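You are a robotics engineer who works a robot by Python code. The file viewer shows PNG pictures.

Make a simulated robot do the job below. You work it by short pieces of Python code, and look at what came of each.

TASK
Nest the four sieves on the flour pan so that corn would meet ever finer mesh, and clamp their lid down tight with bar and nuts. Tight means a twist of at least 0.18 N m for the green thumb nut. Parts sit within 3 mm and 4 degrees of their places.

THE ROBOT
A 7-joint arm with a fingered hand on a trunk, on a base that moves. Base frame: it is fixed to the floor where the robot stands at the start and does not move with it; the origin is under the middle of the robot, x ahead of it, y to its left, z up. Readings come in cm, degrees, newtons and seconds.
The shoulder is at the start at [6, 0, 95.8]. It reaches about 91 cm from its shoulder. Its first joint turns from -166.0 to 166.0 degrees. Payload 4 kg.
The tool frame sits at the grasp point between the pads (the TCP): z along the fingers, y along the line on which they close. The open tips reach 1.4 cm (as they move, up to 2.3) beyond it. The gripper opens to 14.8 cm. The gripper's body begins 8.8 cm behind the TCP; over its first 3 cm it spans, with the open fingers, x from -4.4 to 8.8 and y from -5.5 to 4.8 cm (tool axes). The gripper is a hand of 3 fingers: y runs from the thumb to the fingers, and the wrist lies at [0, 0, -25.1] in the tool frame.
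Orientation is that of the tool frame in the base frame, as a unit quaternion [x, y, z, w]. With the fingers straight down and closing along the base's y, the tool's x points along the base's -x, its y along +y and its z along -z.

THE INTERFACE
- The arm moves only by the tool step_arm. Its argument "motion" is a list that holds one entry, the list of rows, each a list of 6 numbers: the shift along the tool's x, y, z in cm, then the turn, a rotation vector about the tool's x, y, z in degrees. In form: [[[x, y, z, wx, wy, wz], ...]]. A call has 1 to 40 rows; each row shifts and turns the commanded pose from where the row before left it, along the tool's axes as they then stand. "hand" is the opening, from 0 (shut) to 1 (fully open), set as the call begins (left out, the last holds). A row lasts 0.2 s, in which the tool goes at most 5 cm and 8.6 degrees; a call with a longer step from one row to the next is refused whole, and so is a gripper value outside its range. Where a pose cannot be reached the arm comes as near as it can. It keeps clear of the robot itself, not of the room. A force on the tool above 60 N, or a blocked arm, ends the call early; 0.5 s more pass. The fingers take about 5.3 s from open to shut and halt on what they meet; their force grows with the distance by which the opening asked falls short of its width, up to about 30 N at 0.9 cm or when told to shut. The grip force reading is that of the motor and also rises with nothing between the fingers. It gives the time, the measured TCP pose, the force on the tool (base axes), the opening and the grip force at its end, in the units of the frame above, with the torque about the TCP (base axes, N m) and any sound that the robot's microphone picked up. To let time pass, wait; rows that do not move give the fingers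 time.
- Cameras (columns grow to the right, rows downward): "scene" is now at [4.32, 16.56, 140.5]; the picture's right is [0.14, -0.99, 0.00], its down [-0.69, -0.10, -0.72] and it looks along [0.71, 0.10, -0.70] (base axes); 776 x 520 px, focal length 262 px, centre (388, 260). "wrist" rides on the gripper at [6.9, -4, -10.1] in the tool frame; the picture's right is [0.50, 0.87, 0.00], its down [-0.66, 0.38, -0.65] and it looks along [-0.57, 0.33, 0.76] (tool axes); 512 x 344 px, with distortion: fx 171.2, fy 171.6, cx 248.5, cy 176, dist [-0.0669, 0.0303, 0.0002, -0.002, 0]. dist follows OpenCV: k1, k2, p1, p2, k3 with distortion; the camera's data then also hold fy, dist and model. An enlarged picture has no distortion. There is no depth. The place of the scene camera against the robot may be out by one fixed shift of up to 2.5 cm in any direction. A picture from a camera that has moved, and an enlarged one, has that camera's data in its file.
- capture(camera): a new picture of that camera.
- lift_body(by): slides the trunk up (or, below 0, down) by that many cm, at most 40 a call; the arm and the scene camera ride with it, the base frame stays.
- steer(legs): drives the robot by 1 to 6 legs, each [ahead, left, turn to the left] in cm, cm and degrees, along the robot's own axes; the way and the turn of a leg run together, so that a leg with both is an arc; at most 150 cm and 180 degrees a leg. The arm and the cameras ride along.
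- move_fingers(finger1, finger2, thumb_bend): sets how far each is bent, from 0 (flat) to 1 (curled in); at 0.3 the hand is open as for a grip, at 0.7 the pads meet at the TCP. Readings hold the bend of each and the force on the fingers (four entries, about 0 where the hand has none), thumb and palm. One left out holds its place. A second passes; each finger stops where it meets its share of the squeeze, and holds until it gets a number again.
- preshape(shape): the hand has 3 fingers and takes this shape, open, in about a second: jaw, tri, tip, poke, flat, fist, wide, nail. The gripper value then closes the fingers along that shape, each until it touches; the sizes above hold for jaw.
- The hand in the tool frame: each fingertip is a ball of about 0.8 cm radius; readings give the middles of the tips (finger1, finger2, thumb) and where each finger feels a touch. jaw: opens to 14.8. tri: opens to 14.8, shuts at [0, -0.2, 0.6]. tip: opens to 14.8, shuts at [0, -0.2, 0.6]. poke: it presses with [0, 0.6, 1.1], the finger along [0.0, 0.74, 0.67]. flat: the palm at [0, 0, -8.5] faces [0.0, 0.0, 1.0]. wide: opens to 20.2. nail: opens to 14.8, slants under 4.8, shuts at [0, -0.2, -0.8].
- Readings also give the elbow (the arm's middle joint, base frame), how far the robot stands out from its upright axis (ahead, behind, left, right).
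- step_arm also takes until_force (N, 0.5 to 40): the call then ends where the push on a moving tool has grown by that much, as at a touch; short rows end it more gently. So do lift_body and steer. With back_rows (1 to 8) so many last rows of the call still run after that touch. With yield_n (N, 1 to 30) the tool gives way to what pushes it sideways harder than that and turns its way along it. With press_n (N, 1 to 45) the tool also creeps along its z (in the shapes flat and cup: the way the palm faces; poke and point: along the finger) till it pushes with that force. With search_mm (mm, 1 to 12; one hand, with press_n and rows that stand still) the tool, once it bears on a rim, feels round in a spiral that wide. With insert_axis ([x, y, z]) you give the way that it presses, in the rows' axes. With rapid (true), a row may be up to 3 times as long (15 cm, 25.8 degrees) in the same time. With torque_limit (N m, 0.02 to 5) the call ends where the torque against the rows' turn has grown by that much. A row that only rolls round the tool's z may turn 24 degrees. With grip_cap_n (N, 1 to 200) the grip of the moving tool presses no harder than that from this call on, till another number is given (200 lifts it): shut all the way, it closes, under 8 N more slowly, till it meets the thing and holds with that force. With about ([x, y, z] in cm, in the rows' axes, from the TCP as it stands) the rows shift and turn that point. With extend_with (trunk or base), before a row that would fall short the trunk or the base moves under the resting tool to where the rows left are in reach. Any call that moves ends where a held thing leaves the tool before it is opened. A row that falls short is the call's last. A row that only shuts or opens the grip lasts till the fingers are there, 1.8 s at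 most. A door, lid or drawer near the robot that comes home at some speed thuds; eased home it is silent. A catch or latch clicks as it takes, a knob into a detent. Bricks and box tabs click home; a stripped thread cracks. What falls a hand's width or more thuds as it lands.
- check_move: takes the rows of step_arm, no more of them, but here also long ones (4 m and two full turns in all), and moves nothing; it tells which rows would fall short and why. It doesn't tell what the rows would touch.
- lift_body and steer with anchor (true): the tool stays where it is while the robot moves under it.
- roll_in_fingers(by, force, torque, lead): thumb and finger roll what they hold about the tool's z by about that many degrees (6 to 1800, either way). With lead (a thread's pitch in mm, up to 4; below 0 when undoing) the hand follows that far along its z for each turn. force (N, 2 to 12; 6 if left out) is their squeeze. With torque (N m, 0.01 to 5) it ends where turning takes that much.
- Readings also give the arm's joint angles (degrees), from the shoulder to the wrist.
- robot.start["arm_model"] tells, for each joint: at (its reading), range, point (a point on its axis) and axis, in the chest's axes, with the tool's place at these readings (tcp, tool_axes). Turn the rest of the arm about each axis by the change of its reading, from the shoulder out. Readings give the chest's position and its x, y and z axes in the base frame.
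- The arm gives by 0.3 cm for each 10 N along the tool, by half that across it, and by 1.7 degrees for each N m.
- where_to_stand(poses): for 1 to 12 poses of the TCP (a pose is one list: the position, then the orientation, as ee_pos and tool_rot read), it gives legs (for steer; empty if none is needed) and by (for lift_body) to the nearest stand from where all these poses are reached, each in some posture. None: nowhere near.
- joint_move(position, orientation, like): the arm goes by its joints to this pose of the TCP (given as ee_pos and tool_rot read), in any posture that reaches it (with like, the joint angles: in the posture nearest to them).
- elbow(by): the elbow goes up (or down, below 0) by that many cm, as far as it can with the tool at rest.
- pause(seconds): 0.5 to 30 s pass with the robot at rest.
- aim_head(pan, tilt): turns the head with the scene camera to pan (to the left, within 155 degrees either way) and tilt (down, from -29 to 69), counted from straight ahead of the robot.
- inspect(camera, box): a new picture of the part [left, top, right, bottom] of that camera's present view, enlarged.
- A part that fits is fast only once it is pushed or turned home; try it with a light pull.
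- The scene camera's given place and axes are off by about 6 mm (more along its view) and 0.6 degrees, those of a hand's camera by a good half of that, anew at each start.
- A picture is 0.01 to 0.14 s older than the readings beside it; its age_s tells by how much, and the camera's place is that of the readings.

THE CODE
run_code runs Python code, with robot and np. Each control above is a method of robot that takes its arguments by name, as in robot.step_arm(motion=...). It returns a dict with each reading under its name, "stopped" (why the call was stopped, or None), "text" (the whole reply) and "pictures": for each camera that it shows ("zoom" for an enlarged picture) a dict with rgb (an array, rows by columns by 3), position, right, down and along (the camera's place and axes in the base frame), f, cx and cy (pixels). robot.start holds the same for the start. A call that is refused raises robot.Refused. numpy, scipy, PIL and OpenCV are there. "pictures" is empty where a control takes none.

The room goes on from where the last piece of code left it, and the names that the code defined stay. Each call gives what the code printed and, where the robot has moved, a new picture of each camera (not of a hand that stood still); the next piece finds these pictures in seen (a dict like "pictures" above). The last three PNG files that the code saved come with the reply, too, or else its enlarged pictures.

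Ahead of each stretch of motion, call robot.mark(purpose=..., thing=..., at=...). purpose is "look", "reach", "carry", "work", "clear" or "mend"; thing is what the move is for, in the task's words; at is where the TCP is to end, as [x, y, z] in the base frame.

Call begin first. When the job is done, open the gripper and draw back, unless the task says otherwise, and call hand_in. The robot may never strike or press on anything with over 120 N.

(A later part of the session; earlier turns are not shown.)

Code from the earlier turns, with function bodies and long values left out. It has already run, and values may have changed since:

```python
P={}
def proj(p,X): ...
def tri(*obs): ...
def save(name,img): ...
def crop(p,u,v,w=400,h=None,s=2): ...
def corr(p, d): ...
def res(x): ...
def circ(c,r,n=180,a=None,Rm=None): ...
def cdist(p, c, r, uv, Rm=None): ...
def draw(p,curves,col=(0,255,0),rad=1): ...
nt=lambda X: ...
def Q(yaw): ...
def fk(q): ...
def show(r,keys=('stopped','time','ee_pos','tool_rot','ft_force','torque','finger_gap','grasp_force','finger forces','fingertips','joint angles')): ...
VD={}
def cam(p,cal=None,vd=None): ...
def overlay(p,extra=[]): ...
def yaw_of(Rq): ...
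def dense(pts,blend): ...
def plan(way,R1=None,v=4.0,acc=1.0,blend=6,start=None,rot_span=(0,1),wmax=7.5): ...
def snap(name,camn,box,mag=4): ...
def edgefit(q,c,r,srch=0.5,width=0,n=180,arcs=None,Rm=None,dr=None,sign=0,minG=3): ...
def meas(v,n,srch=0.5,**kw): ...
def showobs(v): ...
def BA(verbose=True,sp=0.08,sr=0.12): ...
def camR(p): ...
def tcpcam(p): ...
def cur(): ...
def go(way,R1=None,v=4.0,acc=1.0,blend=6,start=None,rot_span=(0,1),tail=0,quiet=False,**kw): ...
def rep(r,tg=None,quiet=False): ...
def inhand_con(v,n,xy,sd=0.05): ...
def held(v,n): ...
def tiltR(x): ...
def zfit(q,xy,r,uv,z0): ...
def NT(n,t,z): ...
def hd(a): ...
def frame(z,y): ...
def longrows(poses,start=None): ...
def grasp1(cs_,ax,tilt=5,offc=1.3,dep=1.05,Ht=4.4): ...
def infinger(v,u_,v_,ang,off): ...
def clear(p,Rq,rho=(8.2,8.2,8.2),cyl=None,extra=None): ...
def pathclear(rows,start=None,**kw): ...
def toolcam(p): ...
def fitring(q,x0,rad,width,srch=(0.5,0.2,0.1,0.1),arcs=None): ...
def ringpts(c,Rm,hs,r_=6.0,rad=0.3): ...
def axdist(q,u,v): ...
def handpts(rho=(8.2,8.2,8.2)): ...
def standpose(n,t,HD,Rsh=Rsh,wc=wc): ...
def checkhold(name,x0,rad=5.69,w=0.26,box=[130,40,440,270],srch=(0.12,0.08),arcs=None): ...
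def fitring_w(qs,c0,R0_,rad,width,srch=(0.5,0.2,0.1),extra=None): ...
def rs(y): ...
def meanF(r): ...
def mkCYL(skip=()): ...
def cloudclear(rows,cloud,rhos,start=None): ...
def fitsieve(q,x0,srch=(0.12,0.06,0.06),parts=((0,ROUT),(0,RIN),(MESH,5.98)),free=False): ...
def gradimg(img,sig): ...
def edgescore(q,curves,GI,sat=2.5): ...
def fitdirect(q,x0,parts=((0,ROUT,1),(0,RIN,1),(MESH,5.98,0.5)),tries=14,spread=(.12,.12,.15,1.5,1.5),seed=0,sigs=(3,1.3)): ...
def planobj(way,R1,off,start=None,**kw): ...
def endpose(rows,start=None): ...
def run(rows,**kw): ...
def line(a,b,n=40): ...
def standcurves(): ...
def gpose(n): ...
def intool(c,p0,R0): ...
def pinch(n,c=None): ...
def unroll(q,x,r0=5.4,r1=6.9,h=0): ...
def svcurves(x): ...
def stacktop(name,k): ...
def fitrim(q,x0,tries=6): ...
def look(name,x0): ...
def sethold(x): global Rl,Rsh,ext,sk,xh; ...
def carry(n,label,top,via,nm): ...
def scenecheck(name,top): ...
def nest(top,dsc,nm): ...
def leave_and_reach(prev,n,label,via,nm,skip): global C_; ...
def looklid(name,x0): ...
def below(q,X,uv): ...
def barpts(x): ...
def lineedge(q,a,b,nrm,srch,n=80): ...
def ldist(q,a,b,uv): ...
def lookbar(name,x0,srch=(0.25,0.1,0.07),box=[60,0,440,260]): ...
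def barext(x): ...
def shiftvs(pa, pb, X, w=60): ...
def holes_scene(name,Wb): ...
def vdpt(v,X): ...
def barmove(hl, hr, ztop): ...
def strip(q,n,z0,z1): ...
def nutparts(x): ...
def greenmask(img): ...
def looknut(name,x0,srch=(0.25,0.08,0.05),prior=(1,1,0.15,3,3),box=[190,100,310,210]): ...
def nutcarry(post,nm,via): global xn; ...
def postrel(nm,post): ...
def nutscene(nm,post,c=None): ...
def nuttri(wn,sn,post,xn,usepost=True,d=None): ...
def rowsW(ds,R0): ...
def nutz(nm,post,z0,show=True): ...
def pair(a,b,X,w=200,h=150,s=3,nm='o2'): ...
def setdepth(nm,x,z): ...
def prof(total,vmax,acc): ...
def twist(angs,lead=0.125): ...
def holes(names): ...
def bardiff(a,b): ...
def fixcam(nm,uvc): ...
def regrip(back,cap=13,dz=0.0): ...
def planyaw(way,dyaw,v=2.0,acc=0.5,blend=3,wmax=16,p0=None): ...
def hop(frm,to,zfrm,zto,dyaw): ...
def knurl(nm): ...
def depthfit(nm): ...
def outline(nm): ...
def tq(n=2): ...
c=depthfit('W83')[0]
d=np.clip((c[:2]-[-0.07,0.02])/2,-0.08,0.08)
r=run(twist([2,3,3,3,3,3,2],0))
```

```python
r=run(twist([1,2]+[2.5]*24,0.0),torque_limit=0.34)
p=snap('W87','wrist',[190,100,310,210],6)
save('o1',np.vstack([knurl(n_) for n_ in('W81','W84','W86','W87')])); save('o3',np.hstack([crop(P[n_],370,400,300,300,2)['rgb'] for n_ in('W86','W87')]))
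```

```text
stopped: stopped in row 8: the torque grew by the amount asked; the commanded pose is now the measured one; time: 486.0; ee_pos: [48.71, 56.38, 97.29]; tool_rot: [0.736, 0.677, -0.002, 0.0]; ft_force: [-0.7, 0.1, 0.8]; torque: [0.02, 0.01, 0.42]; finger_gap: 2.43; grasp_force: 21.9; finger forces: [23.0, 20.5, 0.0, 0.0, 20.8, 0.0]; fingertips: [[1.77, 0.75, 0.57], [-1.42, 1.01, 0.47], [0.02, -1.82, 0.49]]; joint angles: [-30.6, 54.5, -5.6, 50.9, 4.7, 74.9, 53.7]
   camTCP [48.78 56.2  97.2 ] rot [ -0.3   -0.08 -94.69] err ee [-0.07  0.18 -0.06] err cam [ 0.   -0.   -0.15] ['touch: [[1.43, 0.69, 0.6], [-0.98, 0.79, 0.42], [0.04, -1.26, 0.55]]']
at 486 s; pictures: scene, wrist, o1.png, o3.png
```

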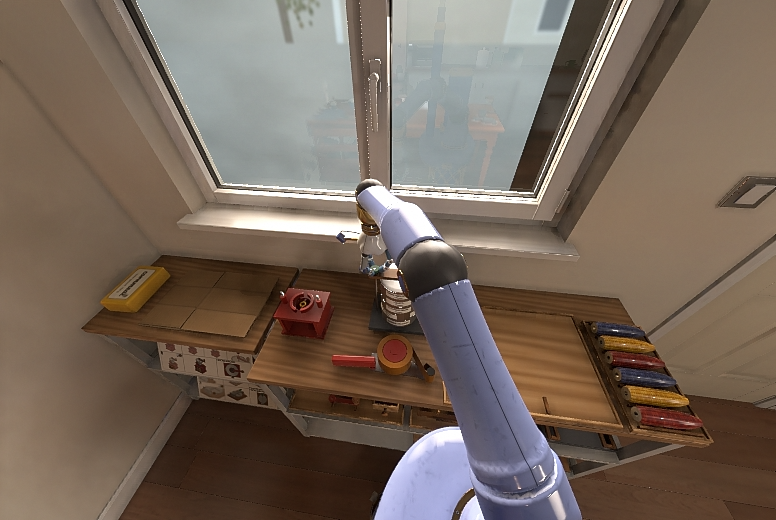

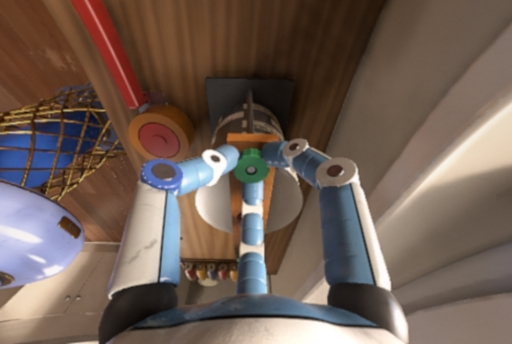

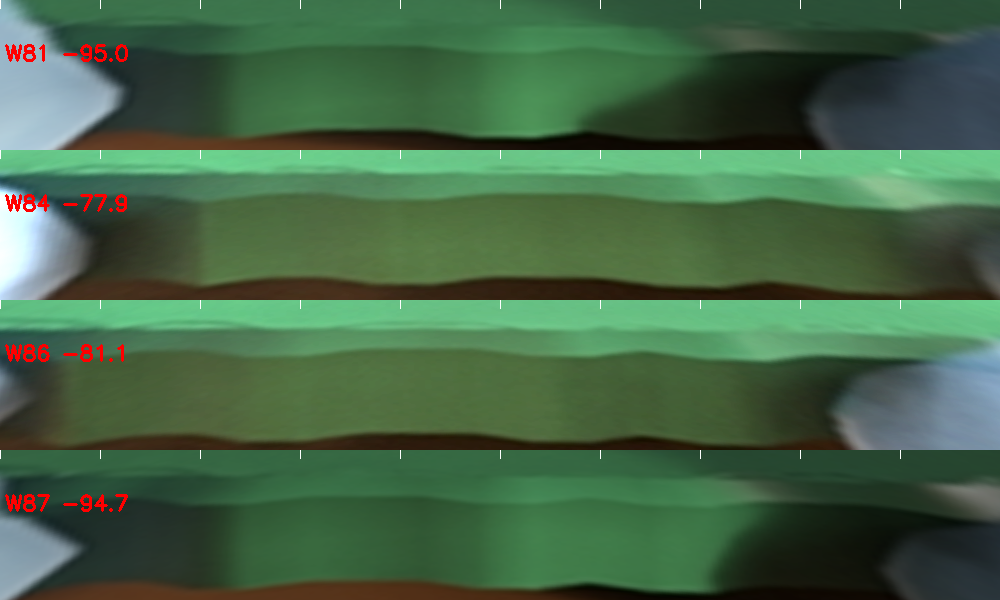

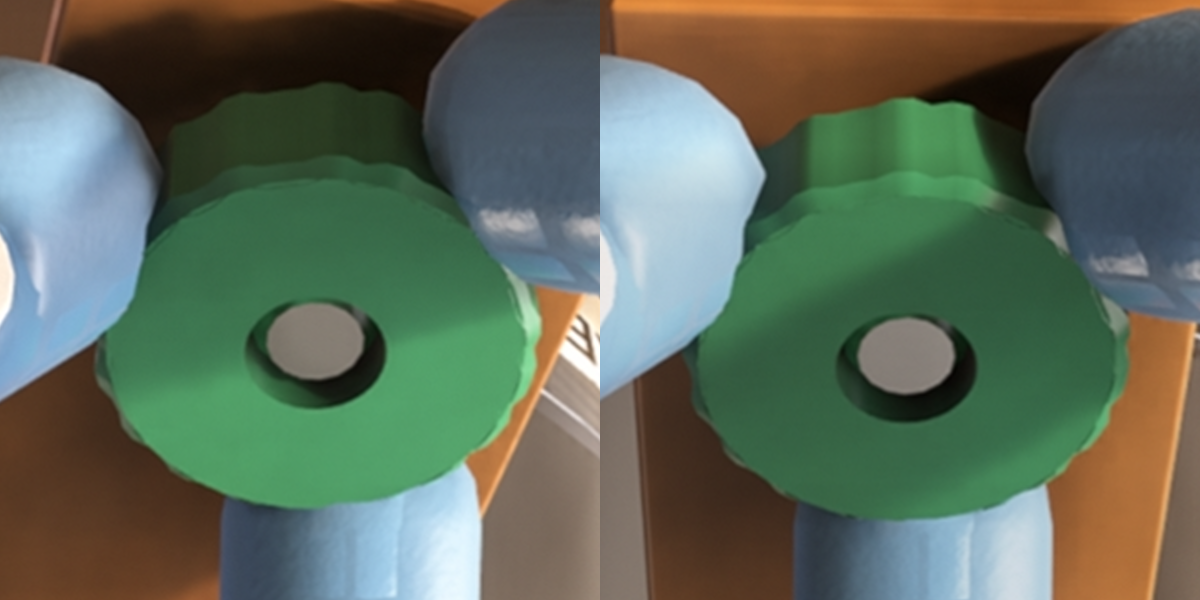

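```python
hop('postL','postR',97.28,97.42,10)
p=snap('W88','wrist',[190,100,310,210],6); save('o3',p['rgb']); snap('S88','scene',[340,225,469,311],6)
bardiff('S72','S88'); print(depthfit('W88')); save('o1',np.vstack([outline(n_) for n_ in('W72','W77','W78','W88')]))
```

```text
15 every row is in reach
fingertips at the 
stopped: None; time: 490.9; ee_pos: [55.38, 41.64, 97.44]; tool_rot: [0.681, 0.733, 0.001, 0.001]; ft_force: [-0.4, -0.2, 0.1]; torque: [0.01, -0.01, -0.05]; finger_gap: 3.85; grasp_force: 0.0; finger forces: [0.0, 0.1, 0.0, 0.0, 0.0, 0.1]; fingertips: [[2.49, 1.45, 0.54], [-2.35, 1.41, 0.56], [0.0, -2.77, 0.61]]; joint angles: [-16.3, 42.5, -4.8, 73.3, 3.5, 64.2, 29.7]
   camTCP [55.33 41.59 97.45] rot [  0.18  -0.11 -85.79] err ee [ 0.1   0.1  -0.04] err cam [ 0.05  0.06 -0.03] []
(array([-0.31,  0.14,  0.2 ]), array([0.11, 0.29, 0.  ]), 8, 0)
at 491 s; pictures: scene, wrist, o3.png, o2.png, o1.png
```

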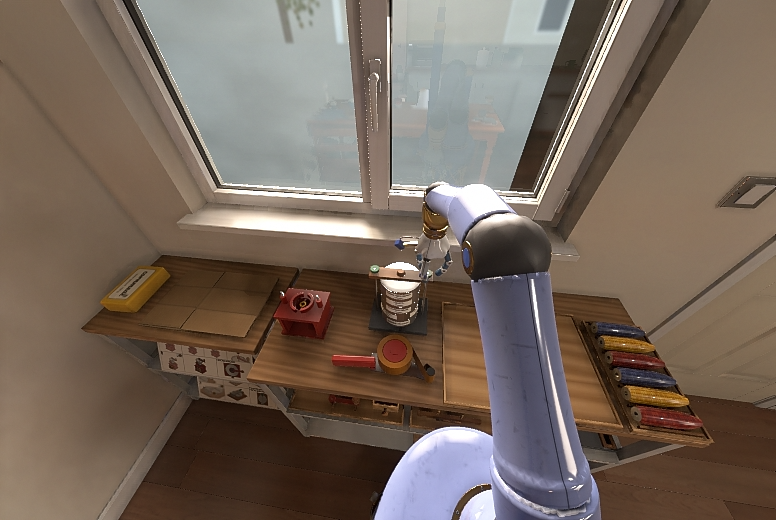

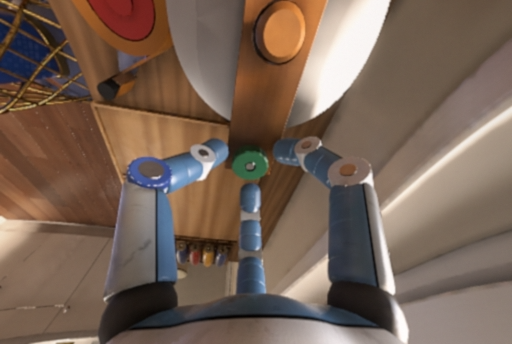

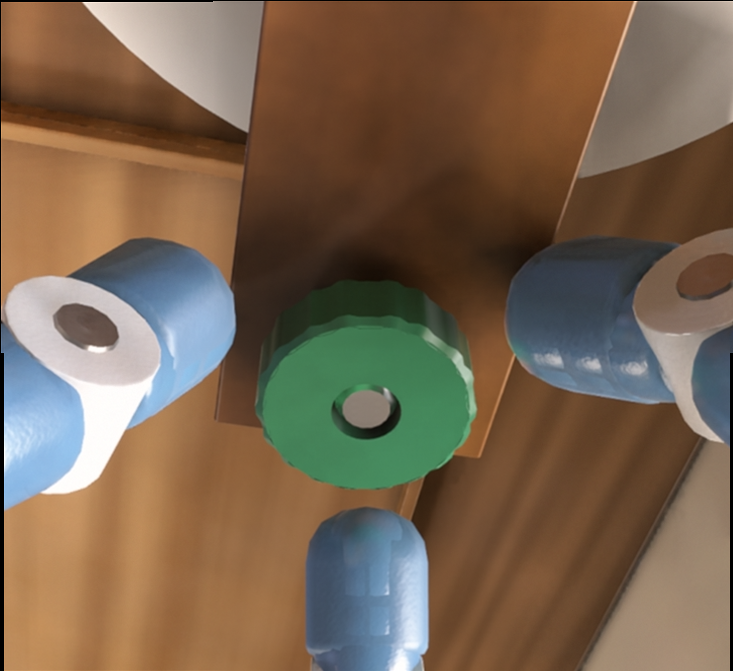

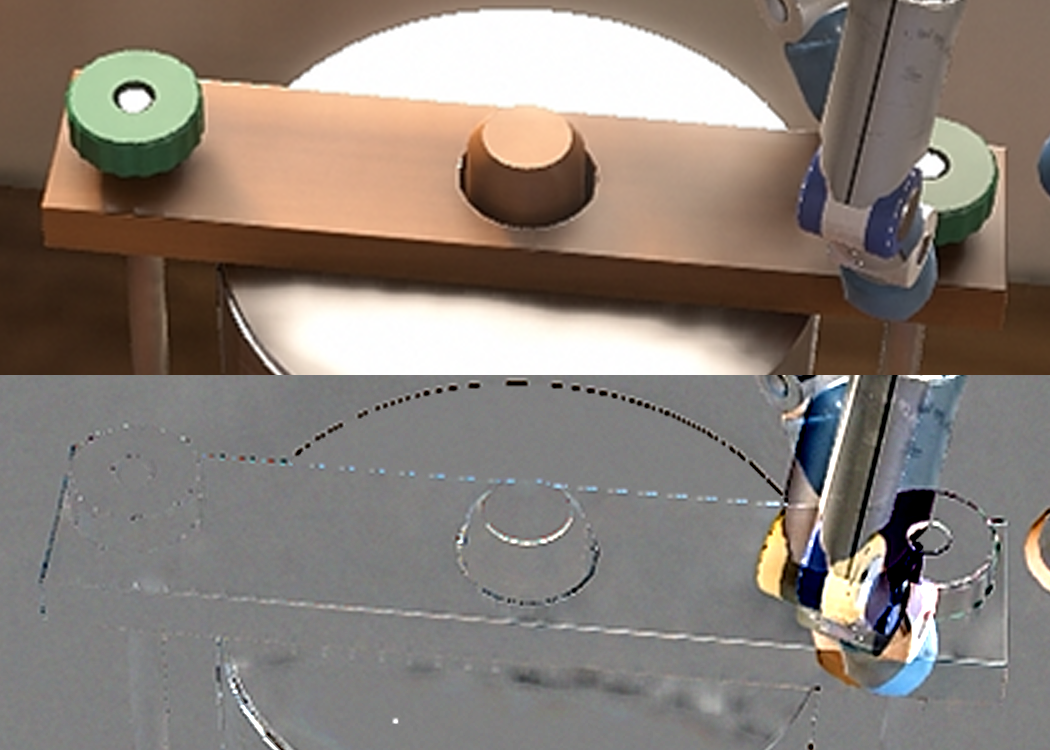

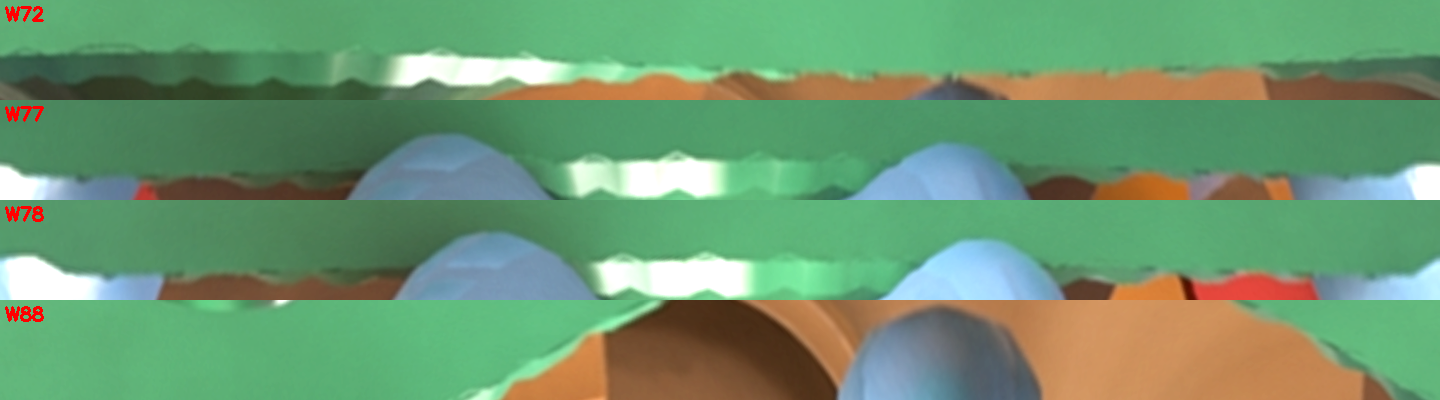

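```python
robot.mark(purpose='work',thing='green thumb nut',at=[55.27,41.94,97.42])
r=robot.step_arm(motion=[[[0.12,-0.08,0.01,0,0,0]]*2+[[0.]*6]*7],hand=0,grip_cap_n=24); rep(r); t0=r['torque'][2]
snap('W89','wrist',[190,100,310,210],6)
r=run(twist([1,2]+[2.5]*20,0.06),torque_limit=float(np.clip(0.35-t0,0.3,0.4)))
p=snap('W90','wrist',[190,100,310,210],6)
save('o1',np.vstack([knurl(n_) for n_ in('W78','W89','W90')])); save('o3',np.hstack([crop(P[n_],370,400,300,300,2)['rgb'] for n_ in('W89','W90')])); print(depthfit('W89'),depthfit('W90'))
```

```text
stopped: None; time: 492.7; ee_pos: [55.08, 41.9, 97.43]; tool_rot: [0.678, 0.735, 0.001, 0.0]; ft_force: [-2.8, 0.2, -0.3]; torque: [-0.02, -0.01, -0.03]; finger_gap: 2.05; grasp_force: 24.4; finger forces: [20.1, 21.5, 0.0, 0.0, 24.1, 0.1]; fingertips: [[1.61, 1.02, 0.49], [-1.52, 0.91, 0.54], [0.01, -1.76, 0.48]]; joint angles: [-16.5, 42.5, -4.7, 73.3, 3.4, 64.2, 29.7]
   camTCP [55.19 41.84 97.45] rot [  0.07  -0.23 -85.35] ['mean force: [-1.55, -0.09, 0.24]', 'touch: [[1.25, 0.67, 0.49], [-1.21, 0.64, 0.58], [-0.05, -1.3, 0.6]]']
stopped: stopped in row 11: the torque grew by the amount asked; the commanded pose is now the measured one; time: 496.1; ee_pos: [55.03, 41.88, 97.42]; tool_rot: [0.803, 0.595, 0.0, -0.003]; ft_force: [0.1, -2.7, 0.0]; torque: [-0.01, 0.0, 0.45]; finger_gap: 2.12; grasp_force: 23.9; finger forces: [24.9, 24.4, 0.0, 0.0, 26.4, 0.0]; fingertips: [[1.82, 0.66, 0.48], [-1.38, 1.1, 0.49], [0.01, -1.76, 0.48]]; joint angles: [-19.0, 42.6, -9.2, 73.6, 7.2, 64.3, 48.8]
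   camTCP [54.97 41.84 97.23] rot [   0.12    0.26 -106.9 ] err ee [-0.16  0.04 -0.02] err cam [-0.22 -0.   -0.21] ['touch: [[1.41, 0.59, 0.54], [-1.03, 0.78, 0.46], [0.08, -1.26, 0.55]]']
(array([-0.1,  0.1,  0.2]), array([0.08, 0.31, 0.01]), 73, 85) (array([0.01, 0.12, 0.2 ]), array([0.07, 0.31, 0.02]), 83, 89)
at 496 s; pictures: scene, wrist, o1.png, o3.png
```

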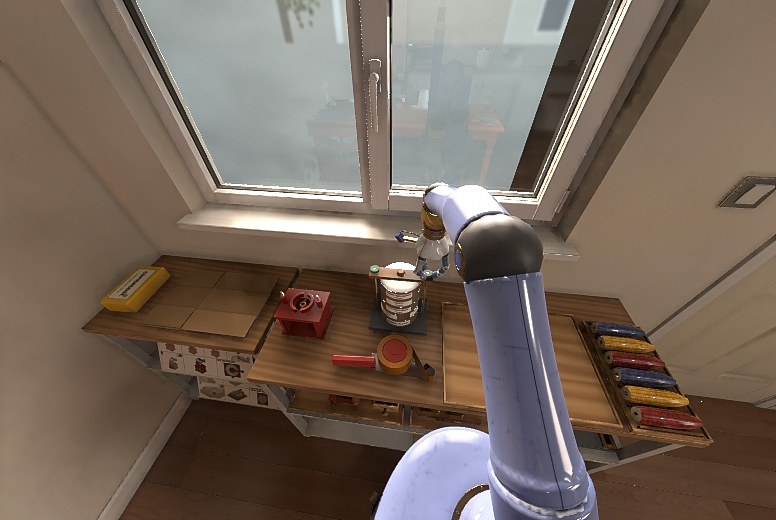

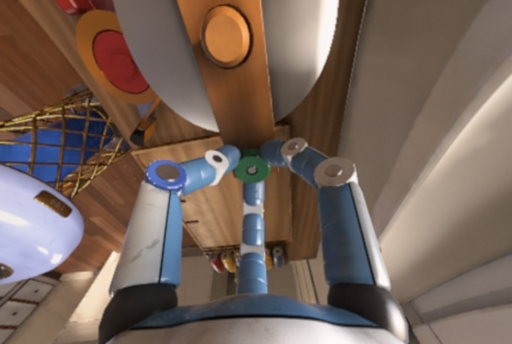

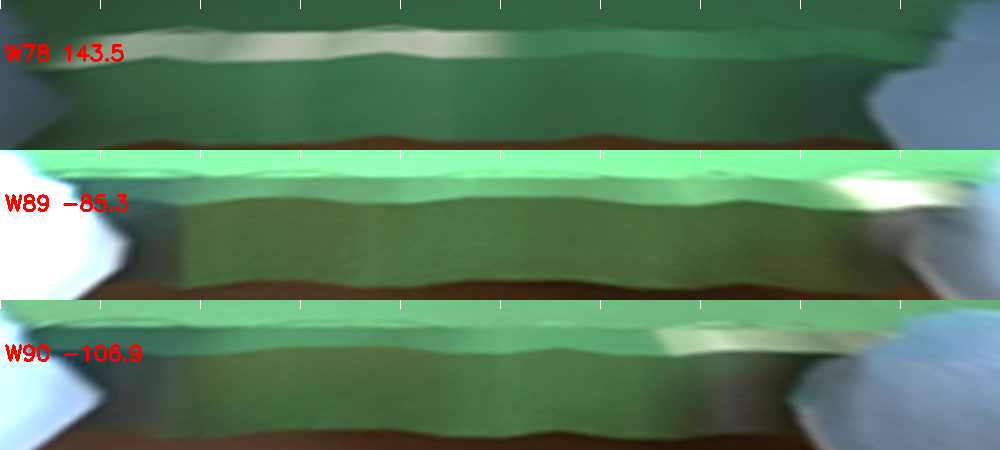

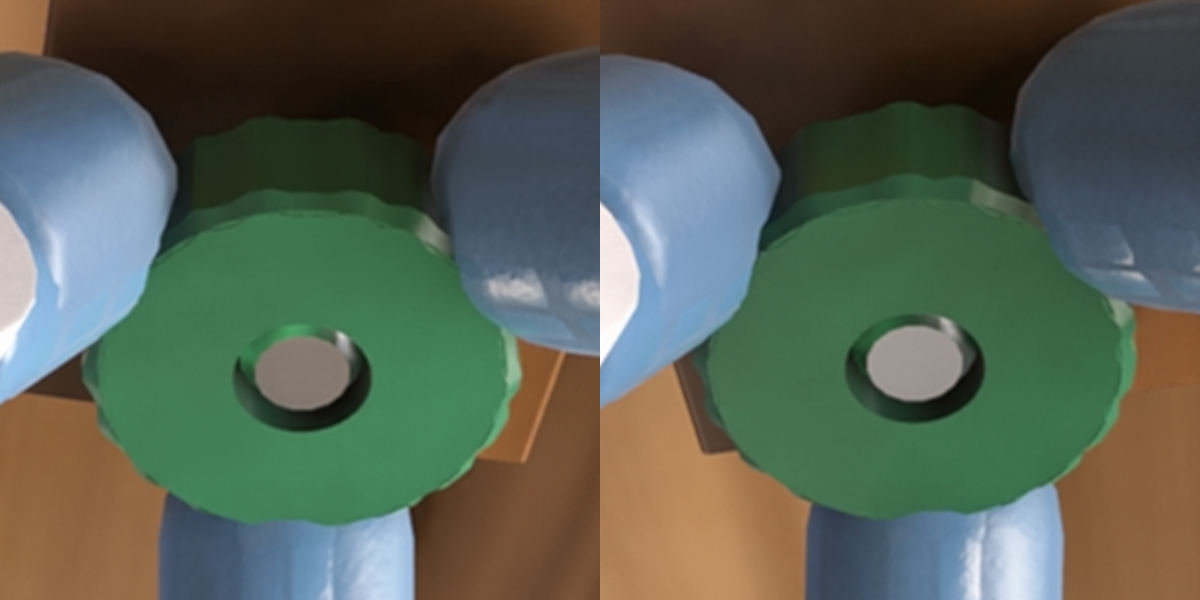

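```python
tg=NT(54,4,110); robot.mark(purpose='clear',thing='green thumb nut',at=[float(x) for x in tg])
r=robot.step_arm(motion=[[[0.]*6]],hand=0.28); rep(r); assert r['finger_gap']>3.5
snap('W91','wrist',[190,100,310,210],6)
p0,R0=cur(); r=go([p0+[0,0,8],tg],None,v=3,acc=0.6,blend=5,hand=0.6)
save('o1',np.vstack([knurl(n_) for n_ in('W90','W91')]))
p=snap('S92','scene',[345,250,465,340],6); qs=cam(p,vd=VD['S1']); u,v=proj(qs,[52,49.3,86])[0]; save('o2',crop(qs,u,v,480,480,2.2)['rgb'])
nutz('S92','postL',97.27,False); nutz('S92','postR',97.2,False)
a=robot.start['pictures']['scene']['rgb']; save('o3',a)
```

```text
stopped: None; time: 497.3; ee_pos: [55.03, 41.91, 97.41]; tool_rot: [0.807, 0.591, 0.001, -0.002]; ft_force: [0.9, 0.7, 0.8]; torque: [-0.03, 0.01, 0.0]; finger_gap: 4.08; grasp_force: 0.0; finger forces: [0.0, 0.0, 0.1, 0.0, 0.0, 0.0]; fingertips: [[2.48, 1.39, 0.6], [-2.4, 1.52, 0.58], [-0.06, -2.91, 0.58]]; joint angles: [-19.1, 42.6, -9.3, 73.5, 7.3, 64.3, 49.4]
   camTCP [55.11 41.85 97.38] rot [   0.02    0.38 -107.64] ['mean force: [-0.1, -0.88, 0.31]']
stopped: None; time: 500.5; ee_pos: [48.18, 24.79, 109.99]; tool_rot: [0.807, 0.591, 0.001, -0.003]; ft_force: [0.2, 0.3, 0.2]; torque: [0.0, 0.02, 0.0]; finger_gap: 8.89; grasp_force: 0.0; finger forces: [0.0, 0.0, 0.1, 0.0, 0.0, 0.0]; fingertips: [[4.57, 2.59, 0.58], [-4.51, 2.62, 0.57], [0.0, -5.14, 0.59]]; joint angles: [-12.0, 11.2, -13.8, 99.9, 3.2, 69.2, 37.8]
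   camTCP [ 48.21  24.61 110.  ] rot [   0.07    0.32 -107.67] err ee [ 0.04  0.   -0.01] err cam [ 0.07 -0.18  0.  ] []
S92 nut top z (on axis), t [97.267, 0.013] 35
S92 nut top z (on axis), t [97.16, 0.025] 40
at 501 s; pictures: scene, wrist, o1.png, o2.png, o3.png
```

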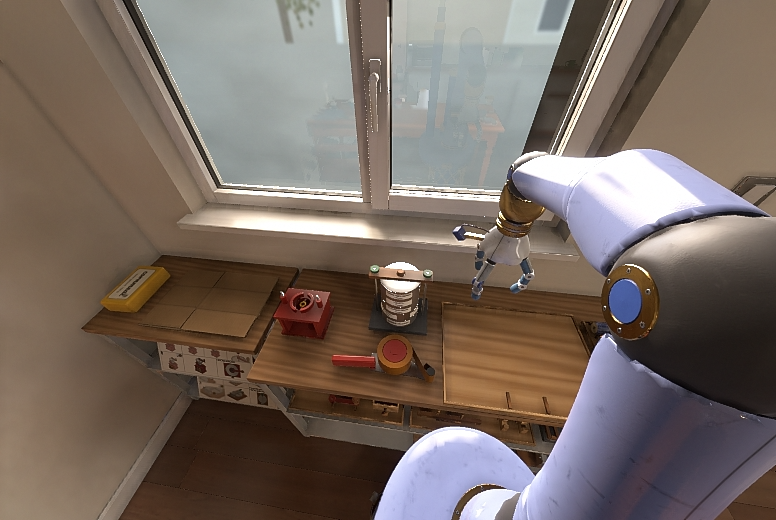

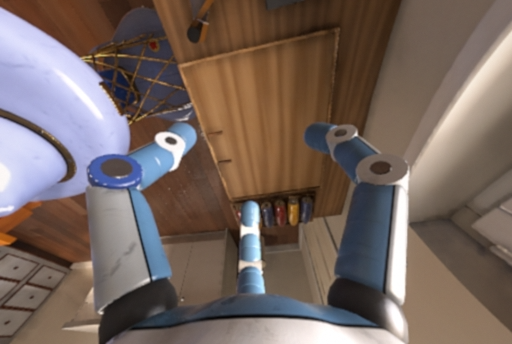

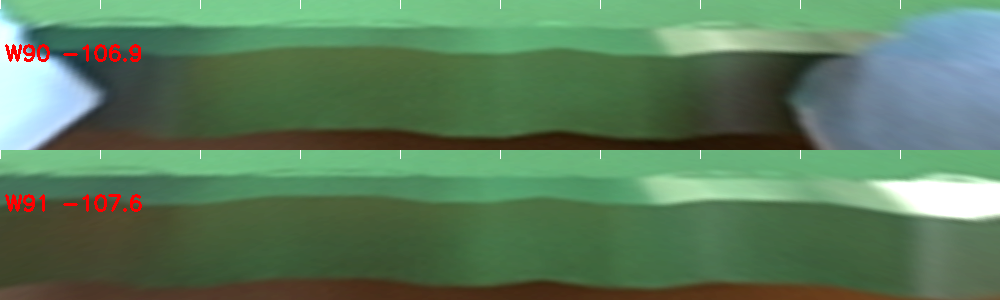

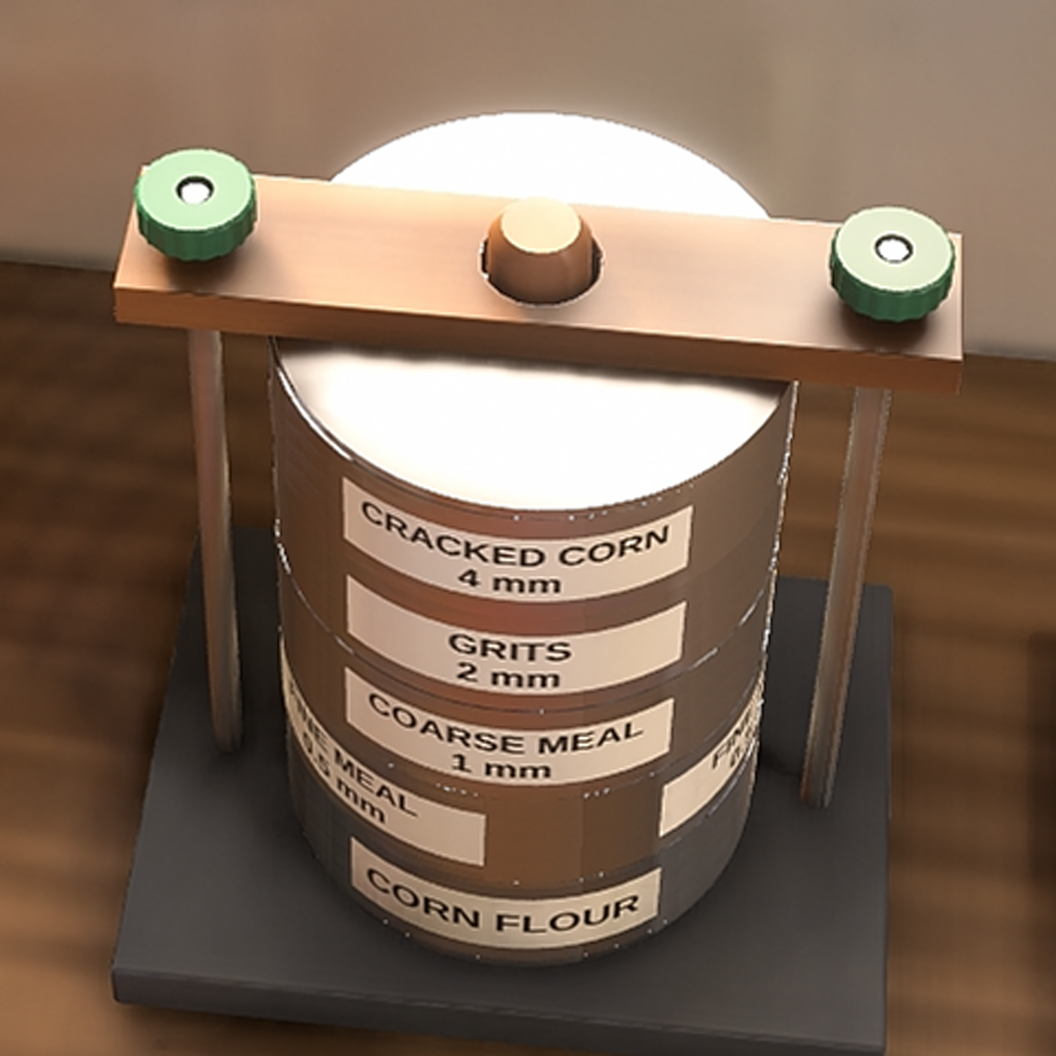

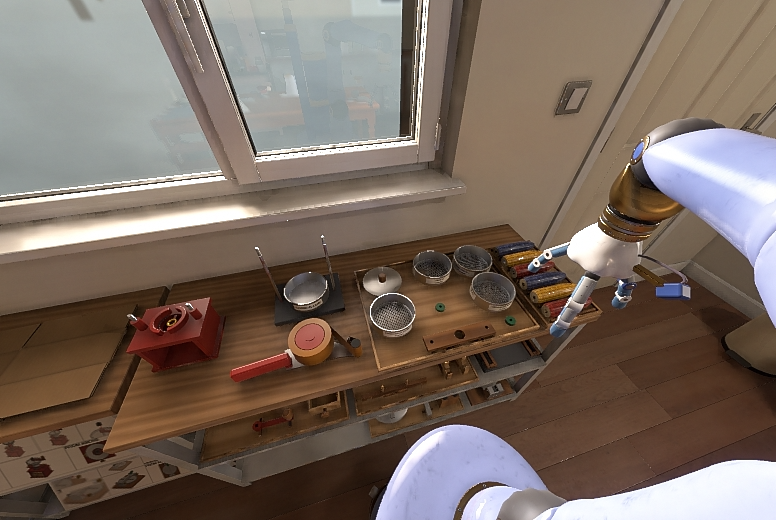

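Request:
hand_in()

```text
Handed in.
```

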